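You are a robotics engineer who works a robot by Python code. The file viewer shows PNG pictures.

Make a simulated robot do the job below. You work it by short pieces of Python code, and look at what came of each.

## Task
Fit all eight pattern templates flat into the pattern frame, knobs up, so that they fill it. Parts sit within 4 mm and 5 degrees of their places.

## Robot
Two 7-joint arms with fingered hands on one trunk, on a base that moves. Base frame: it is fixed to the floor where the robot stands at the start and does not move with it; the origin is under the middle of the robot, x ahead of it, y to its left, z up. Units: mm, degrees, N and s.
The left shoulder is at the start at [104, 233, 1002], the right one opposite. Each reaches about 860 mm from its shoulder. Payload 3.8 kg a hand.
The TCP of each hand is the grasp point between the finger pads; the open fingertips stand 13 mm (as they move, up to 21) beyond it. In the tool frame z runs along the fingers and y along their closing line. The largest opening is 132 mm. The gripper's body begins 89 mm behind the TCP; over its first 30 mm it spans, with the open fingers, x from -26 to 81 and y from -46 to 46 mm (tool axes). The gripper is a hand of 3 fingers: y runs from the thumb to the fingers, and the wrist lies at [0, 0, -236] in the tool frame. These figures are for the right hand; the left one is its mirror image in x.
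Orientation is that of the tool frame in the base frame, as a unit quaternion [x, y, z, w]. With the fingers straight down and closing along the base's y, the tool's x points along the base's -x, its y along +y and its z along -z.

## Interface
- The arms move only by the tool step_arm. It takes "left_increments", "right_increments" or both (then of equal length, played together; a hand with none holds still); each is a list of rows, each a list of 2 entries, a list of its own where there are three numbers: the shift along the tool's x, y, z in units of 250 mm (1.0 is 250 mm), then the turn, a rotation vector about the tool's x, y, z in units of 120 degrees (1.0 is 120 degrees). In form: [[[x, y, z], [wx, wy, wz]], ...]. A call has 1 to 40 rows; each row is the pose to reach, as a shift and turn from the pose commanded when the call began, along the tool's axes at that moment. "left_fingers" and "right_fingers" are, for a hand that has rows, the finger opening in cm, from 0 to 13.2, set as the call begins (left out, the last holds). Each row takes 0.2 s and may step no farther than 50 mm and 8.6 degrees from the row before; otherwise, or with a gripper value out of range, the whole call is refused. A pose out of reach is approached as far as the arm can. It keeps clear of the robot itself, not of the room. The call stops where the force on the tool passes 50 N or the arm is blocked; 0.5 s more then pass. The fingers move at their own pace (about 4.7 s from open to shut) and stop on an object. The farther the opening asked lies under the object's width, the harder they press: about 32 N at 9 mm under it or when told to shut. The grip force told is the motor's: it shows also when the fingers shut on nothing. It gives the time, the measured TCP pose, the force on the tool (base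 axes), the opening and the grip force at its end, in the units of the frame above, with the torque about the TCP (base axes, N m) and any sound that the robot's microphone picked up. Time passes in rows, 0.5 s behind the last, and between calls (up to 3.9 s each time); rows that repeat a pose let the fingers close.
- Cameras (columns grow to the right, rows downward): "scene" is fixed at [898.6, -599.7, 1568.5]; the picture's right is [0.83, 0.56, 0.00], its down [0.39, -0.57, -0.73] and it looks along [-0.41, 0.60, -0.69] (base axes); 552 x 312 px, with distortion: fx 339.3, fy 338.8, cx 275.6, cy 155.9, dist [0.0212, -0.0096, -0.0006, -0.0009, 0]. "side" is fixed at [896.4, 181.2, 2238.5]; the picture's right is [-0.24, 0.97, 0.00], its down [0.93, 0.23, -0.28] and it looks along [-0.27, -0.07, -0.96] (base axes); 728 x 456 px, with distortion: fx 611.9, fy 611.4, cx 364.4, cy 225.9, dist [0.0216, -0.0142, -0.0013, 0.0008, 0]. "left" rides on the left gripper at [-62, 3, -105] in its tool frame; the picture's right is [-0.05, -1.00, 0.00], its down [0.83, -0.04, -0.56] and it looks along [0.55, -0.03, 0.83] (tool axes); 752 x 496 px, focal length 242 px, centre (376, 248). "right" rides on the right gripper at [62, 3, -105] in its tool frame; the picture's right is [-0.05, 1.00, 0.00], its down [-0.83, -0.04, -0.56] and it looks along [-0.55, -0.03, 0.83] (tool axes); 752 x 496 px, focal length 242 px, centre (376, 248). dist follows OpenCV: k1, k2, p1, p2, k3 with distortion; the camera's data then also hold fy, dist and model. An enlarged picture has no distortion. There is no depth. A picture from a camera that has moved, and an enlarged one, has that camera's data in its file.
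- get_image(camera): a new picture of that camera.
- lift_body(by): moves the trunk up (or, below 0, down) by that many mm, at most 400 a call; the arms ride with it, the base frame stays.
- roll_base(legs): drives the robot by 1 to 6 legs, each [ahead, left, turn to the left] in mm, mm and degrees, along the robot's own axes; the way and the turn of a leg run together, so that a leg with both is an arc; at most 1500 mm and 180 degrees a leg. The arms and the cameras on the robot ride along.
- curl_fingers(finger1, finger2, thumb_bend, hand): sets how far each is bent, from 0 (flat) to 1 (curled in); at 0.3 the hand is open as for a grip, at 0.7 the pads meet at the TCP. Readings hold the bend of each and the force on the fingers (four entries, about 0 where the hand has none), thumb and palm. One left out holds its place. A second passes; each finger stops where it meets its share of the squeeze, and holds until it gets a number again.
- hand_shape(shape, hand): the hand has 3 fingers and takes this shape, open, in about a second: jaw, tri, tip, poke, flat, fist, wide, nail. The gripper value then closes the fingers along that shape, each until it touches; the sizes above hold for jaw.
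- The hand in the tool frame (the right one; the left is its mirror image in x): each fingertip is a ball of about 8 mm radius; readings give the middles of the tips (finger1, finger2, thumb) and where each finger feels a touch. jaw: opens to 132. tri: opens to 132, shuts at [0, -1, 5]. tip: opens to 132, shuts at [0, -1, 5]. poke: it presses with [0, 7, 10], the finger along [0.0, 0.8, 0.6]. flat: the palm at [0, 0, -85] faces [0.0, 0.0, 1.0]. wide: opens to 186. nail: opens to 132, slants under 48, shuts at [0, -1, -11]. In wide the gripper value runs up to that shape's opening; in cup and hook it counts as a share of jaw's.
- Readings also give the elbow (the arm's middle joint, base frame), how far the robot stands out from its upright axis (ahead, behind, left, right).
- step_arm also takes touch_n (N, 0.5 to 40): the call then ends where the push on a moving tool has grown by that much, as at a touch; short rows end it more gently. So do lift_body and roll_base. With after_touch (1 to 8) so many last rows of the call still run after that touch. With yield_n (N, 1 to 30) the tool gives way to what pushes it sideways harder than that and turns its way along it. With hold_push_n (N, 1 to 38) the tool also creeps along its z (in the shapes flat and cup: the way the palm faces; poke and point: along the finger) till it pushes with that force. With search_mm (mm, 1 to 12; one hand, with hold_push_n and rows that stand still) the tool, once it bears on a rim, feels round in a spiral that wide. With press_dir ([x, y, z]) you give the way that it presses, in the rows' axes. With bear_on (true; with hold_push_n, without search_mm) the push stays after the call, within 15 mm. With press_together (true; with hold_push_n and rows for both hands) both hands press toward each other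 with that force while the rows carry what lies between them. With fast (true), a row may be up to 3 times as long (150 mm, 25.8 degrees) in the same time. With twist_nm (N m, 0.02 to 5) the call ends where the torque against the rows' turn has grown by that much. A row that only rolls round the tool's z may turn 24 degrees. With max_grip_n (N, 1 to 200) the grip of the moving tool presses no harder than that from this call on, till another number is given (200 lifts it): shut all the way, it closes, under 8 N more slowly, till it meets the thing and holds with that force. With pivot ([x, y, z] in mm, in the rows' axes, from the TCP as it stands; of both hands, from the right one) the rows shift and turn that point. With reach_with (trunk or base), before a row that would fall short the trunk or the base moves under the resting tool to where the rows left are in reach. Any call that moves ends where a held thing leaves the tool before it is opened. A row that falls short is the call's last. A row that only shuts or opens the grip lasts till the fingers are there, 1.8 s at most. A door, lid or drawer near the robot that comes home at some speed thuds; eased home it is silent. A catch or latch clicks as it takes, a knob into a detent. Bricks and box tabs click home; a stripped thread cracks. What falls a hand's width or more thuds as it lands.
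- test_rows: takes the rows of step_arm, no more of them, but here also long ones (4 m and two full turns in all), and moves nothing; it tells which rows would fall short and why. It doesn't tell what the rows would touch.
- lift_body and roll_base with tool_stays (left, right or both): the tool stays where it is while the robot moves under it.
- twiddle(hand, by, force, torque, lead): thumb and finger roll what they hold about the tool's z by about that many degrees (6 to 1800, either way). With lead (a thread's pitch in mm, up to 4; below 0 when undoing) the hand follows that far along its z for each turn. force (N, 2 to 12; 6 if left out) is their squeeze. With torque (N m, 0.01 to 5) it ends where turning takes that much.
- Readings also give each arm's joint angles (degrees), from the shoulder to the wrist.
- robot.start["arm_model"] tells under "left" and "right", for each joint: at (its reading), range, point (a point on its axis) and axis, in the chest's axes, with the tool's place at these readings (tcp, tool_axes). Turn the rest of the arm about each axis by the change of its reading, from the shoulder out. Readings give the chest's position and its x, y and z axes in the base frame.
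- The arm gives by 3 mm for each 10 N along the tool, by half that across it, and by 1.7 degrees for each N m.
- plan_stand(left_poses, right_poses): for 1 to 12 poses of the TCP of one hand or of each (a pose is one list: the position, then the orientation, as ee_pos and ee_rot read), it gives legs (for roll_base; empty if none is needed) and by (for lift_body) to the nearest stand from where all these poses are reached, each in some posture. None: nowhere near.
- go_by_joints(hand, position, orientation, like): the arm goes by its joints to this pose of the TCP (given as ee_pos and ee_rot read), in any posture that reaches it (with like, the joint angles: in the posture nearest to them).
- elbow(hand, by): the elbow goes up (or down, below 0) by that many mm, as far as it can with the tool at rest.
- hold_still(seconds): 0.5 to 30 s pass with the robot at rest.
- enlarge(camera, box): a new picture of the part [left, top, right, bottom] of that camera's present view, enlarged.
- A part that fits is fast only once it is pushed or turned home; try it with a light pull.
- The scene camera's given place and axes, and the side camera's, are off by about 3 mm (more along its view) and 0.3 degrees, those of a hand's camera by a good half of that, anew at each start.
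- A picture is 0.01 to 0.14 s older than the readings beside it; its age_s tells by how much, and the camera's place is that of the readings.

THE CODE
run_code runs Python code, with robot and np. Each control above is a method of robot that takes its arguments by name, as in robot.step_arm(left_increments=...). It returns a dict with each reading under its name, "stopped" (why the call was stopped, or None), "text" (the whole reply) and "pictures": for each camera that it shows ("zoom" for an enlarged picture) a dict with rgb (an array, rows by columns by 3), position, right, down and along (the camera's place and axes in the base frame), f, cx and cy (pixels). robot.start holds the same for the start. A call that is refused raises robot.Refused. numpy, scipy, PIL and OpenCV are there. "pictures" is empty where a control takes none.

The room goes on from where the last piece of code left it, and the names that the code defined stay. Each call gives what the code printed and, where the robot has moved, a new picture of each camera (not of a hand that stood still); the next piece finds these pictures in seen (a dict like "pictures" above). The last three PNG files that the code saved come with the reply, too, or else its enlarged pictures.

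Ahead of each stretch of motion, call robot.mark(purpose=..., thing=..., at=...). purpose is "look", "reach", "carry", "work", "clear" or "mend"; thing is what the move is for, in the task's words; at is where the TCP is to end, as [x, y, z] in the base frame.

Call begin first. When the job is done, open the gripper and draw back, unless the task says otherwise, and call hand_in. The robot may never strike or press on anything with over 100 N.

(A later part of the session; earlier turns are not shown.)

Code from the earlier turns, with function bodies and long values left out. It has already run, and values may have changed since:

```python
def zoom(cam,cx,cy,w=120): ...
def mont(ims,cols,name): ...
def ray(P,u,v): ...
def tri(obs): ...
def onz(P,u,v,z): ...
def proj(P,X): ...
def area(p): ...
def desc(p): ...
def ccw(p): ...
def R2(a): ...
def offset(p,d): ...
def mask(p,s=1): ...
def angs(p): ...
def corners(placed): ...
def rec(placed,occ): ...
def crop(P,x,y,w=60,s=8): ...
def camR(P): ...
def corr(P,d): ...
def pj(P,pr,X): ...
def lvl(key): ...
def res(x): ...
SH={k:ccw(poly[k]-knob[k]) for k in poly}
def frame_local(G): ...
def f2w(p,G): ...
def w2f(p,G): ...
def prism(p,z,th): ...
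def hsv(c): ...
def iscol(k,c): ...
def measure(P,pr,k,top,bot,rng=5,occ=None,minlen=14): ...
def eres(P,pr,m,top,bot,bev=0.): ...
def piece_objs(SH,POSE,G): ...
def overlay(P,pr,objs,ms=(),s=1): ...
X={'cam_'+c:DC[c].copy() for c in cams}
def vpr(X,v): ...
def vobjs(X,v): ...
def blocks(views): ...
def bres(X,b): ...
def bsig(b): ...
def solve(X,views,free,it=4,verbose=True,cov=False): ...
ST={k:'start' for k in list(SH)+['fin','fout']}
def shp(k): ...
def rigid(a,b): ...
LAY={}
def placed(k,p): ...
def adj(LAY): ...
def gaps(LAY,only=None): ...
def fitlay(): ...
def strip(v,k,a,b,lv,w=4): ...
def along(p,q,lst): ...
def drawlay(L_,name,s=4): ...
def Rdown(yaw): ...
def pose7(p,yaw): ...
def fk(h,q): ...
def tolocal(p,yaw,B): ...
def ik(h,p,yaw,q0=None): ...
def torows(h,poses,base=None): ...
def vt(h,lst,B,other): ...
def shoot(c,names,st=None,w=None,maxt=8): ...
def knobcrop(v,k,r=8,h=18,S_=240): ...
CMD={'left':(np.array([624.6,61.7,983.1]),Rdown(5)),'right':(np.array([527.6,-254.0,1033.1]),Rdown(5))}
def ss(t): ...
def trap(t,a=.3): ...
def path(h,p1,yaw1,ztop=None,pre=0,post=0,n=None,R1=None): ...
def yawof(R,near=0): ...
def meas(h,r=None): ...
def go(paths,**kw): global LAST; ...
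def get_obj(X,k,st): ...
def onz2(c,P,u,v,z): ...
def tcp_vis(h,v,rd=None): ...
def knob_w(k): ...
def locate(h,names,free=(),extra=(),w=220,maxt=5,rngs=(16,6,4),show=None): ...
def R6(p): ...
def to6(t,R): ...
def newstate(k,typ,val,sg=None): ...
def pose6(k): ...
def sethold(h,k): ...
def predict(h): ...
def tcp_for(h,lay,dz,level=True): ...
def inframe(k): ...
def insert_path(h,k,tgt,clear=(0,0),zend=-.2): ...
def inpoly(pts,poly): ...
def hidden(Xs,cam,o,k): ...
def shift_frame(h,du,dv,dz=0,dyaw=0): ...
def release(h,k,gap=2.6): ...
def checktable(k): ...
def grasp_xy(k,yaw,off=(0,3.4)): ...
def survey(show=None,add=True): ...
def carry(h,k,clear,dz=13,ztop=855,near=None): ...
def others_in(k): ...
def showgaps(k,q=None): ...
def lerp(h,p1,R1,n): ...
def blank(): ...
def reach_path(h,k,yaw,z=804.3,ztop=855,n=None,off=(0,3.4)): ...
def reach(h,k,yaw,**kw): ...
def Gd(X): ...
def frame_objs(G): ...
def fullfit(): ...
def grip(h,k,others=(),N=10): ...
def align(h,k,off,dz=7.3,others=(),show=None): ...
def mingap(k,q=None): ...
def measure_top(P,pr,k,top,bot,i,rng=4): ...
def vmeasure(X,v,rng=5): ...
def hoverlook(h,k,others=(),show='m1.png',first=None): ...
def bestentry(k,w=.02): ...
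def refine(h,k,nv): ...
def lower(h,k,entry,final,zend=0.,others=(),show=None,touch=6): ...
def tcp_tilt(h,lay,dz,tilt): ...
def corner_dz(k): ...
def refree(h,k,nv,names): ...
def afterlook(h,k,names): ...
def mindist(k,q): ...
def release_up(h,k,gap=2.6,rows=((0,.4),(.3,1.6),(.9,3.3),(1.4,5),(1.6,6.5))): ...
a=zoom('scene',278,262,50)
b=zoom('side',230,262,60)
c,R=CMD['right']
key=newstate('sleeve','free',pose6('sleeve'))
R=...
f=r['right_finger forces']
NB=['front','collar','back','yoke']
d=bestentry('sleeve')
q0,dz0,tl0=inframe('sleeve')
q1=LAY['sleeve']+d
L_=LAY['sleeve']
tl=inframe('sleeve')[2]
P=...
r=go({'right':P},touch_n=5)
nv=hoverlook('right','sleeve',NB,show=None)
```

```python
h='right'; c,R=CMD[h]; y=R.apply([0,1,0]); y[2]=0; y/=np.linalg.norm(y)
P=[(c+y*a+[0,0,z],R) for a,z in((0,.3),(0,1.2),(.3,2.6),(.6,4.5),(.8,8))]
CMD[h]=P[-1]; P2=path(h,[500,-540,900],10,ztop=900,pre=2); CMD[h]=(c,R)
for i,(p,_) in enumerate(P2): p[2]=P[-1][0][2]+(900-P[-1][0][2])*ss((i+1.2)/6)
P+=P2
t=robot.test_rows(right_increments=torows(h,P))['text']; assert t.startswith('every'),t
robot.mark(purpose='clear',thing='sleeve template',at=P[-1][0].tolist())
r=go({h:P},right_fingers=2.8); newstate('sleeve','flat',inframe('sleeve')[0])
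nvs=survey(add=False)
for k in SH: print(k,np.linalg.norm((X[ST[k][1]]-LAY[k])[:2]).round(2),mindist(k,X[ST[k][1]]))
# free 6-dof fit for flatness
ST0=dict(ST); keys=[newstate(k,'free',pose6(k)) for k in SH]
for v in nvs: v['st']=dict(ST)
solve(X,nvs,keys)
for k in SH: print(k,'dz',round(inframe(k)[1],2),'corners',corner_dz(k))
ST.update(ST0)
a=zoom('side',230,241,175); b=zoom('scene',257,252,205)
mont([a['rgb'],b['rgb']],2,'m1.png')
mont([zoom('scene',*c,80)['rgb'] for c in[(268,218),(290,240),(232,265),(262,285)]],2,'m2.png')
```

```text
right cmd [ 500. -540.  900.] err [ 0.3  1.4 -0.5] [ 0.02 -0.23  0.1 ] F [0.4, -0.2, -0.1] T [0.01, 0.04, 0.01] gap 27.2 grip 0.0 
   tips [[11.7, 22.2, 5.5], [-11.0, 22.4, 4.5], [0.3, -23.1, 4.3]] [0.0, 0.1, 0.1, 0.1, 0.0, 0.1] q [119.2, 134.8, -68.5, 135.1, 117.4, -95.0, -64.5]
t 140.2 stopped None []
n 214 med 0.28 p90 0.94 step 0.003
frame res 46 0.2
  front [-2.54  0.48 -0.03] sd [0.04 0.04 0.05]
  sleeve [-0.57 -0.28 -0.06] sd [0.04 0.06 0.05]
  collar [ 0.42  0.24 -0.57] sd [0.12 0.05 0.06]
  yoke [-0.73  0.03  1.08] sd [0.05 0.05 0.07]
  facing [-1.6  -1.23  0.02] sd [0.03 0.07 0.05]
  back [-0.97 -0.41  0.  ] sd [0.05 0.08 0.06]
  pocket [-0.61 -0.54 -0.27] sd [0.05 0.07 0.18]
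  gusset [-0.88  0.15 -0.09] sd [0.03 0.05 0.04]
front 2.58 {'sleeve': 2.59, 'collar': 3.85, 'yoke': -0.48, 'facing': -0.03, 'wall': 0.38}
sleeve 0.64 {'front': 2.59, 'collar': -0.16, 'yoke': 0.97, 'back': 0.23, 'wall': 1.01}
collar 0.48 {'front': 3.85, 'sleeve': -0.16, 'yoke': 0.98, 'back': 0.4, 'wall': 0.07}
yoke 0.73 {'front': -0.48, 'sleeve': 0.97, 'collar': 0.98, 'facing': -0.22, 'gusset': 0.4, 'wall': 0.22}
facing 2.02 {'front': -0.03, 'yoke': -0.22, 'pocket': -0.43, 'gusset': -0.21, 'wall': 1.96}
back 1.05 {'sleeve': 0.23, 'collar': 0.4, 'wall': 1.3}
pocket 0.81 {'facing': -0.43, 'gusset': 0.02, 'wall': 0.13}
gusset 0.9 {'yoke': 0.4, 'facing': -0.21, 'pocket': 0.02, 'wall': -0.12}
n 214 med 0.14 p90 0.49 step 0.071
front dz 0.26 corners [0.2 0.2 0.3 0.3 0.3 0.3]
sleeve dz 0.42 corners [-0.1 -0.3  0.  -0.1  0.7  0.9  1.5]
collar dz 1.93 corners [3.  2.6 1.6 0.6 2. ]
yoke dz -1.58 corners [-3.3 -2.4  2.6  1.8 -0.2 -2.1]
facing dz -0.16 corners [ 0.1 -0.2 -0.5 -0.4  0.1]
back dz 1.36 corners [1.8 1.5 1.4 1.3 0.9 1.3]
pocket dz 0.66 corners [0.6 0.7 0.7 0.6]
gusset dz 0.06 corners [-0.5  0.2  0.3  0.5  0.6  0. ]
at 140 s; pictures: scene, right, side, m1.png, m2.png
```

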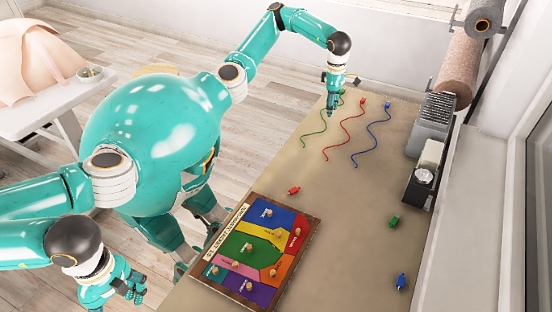

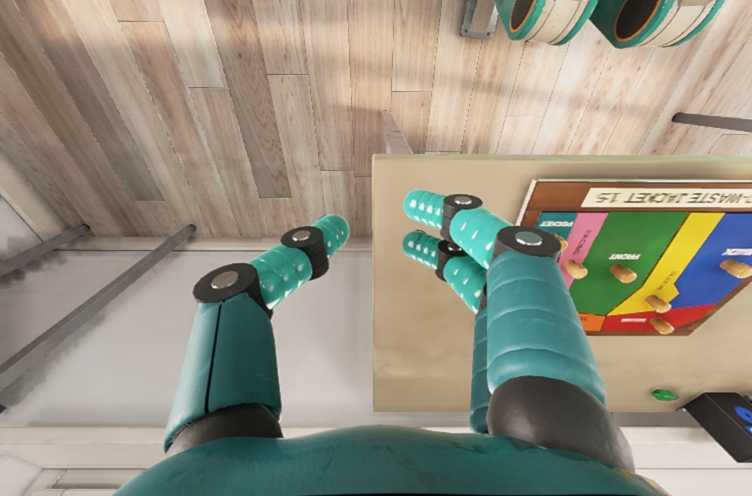

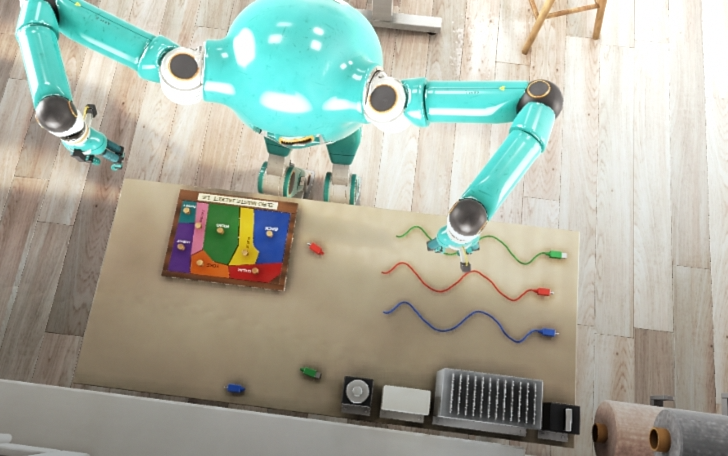

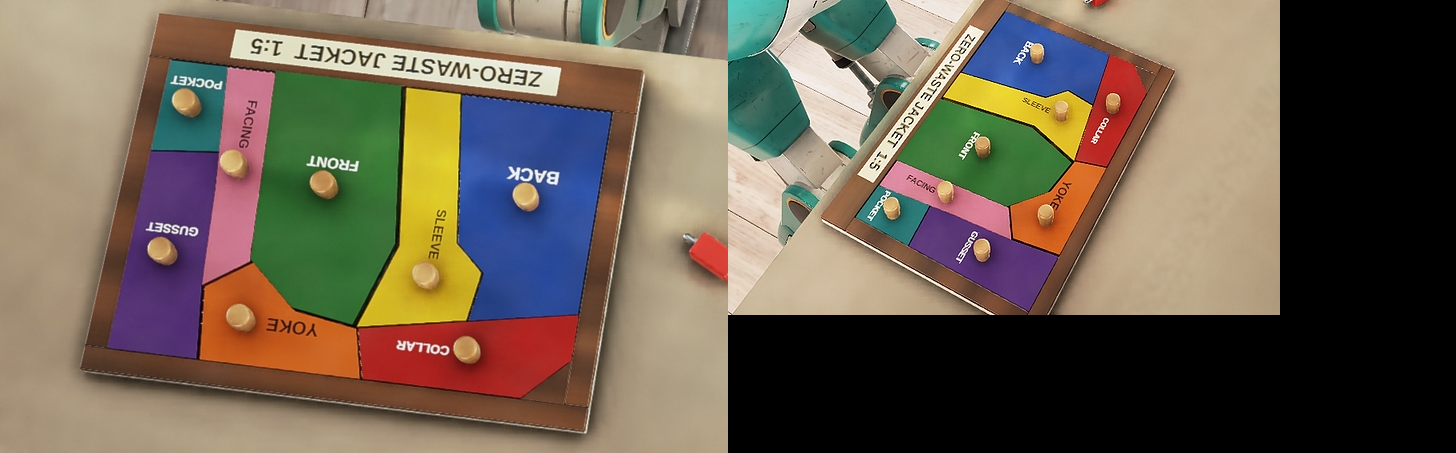

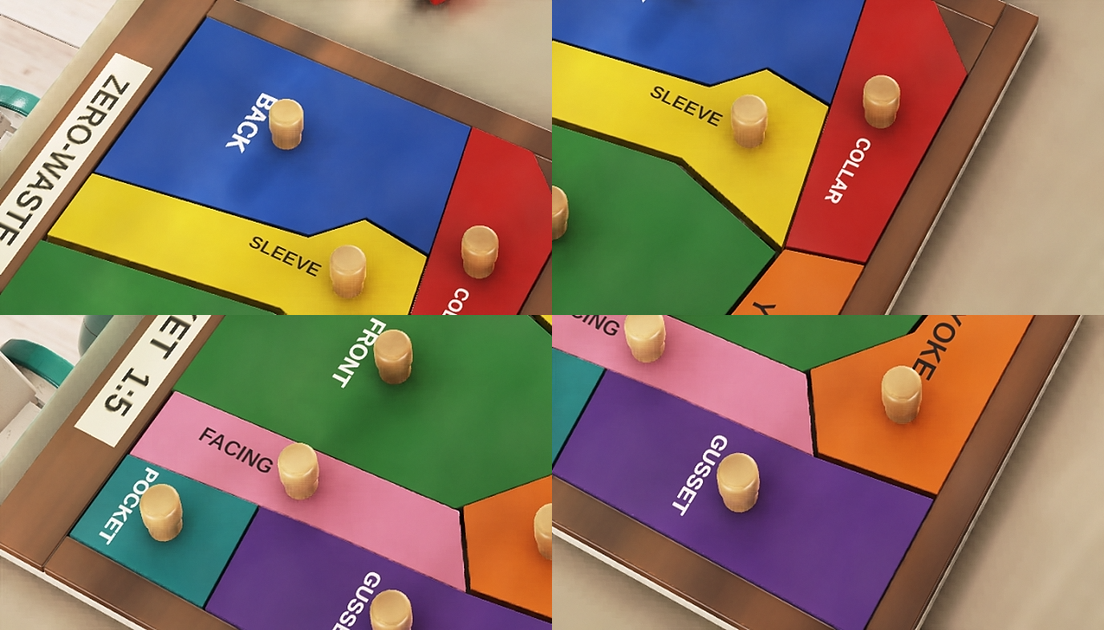

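```python
mont([zoom('right',*c,130)['rgb'] for c in[(600,245),(687,245),(635,305),(700,300)]],2,'m1.png')
mont([zoom('scene',*c,45)['rgb'] for c in[(304,226),(285,258),(264,206),(268,280)]],2,'m2.png')
```

```text
at 140 s; pictures: m1.png, m2.png
```

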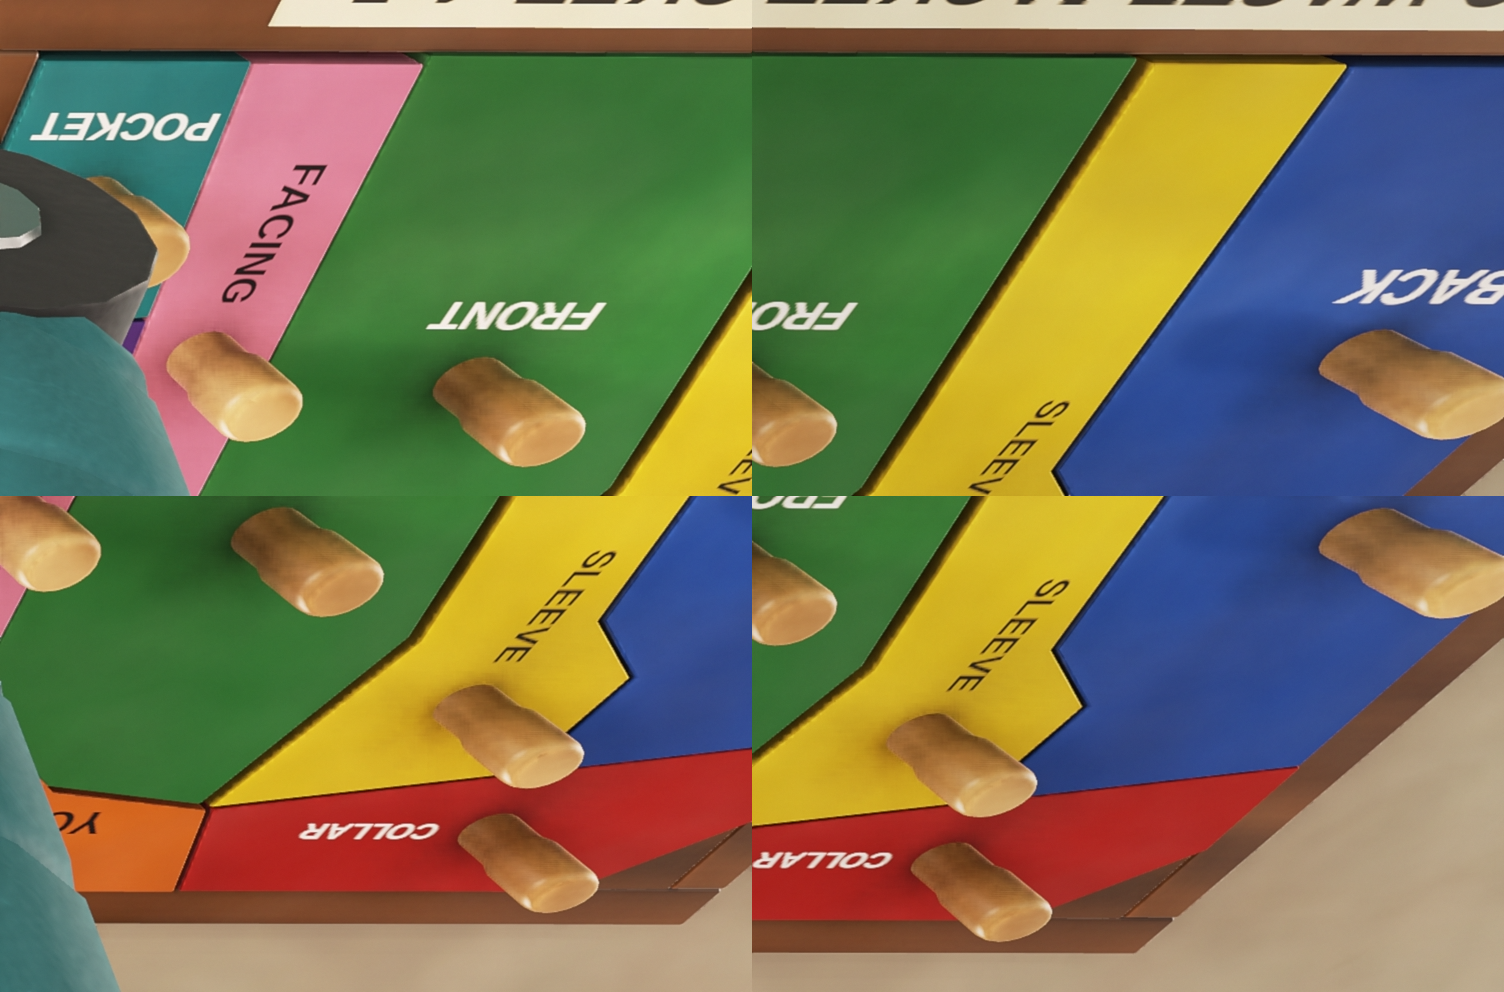

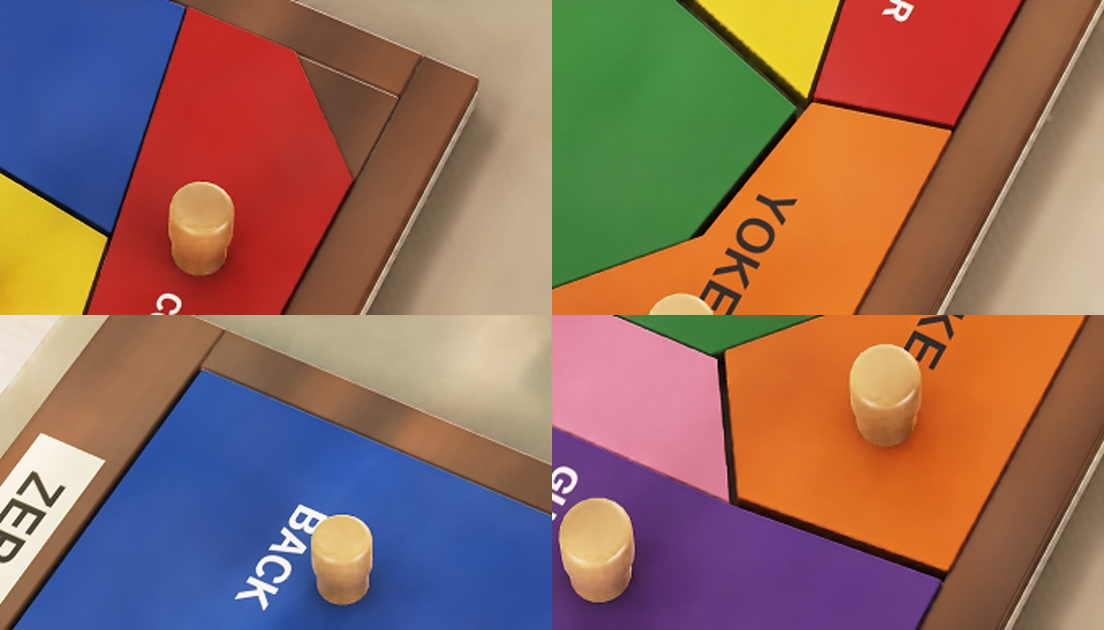

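Request:
hand_in()

```text
Handed in.
```

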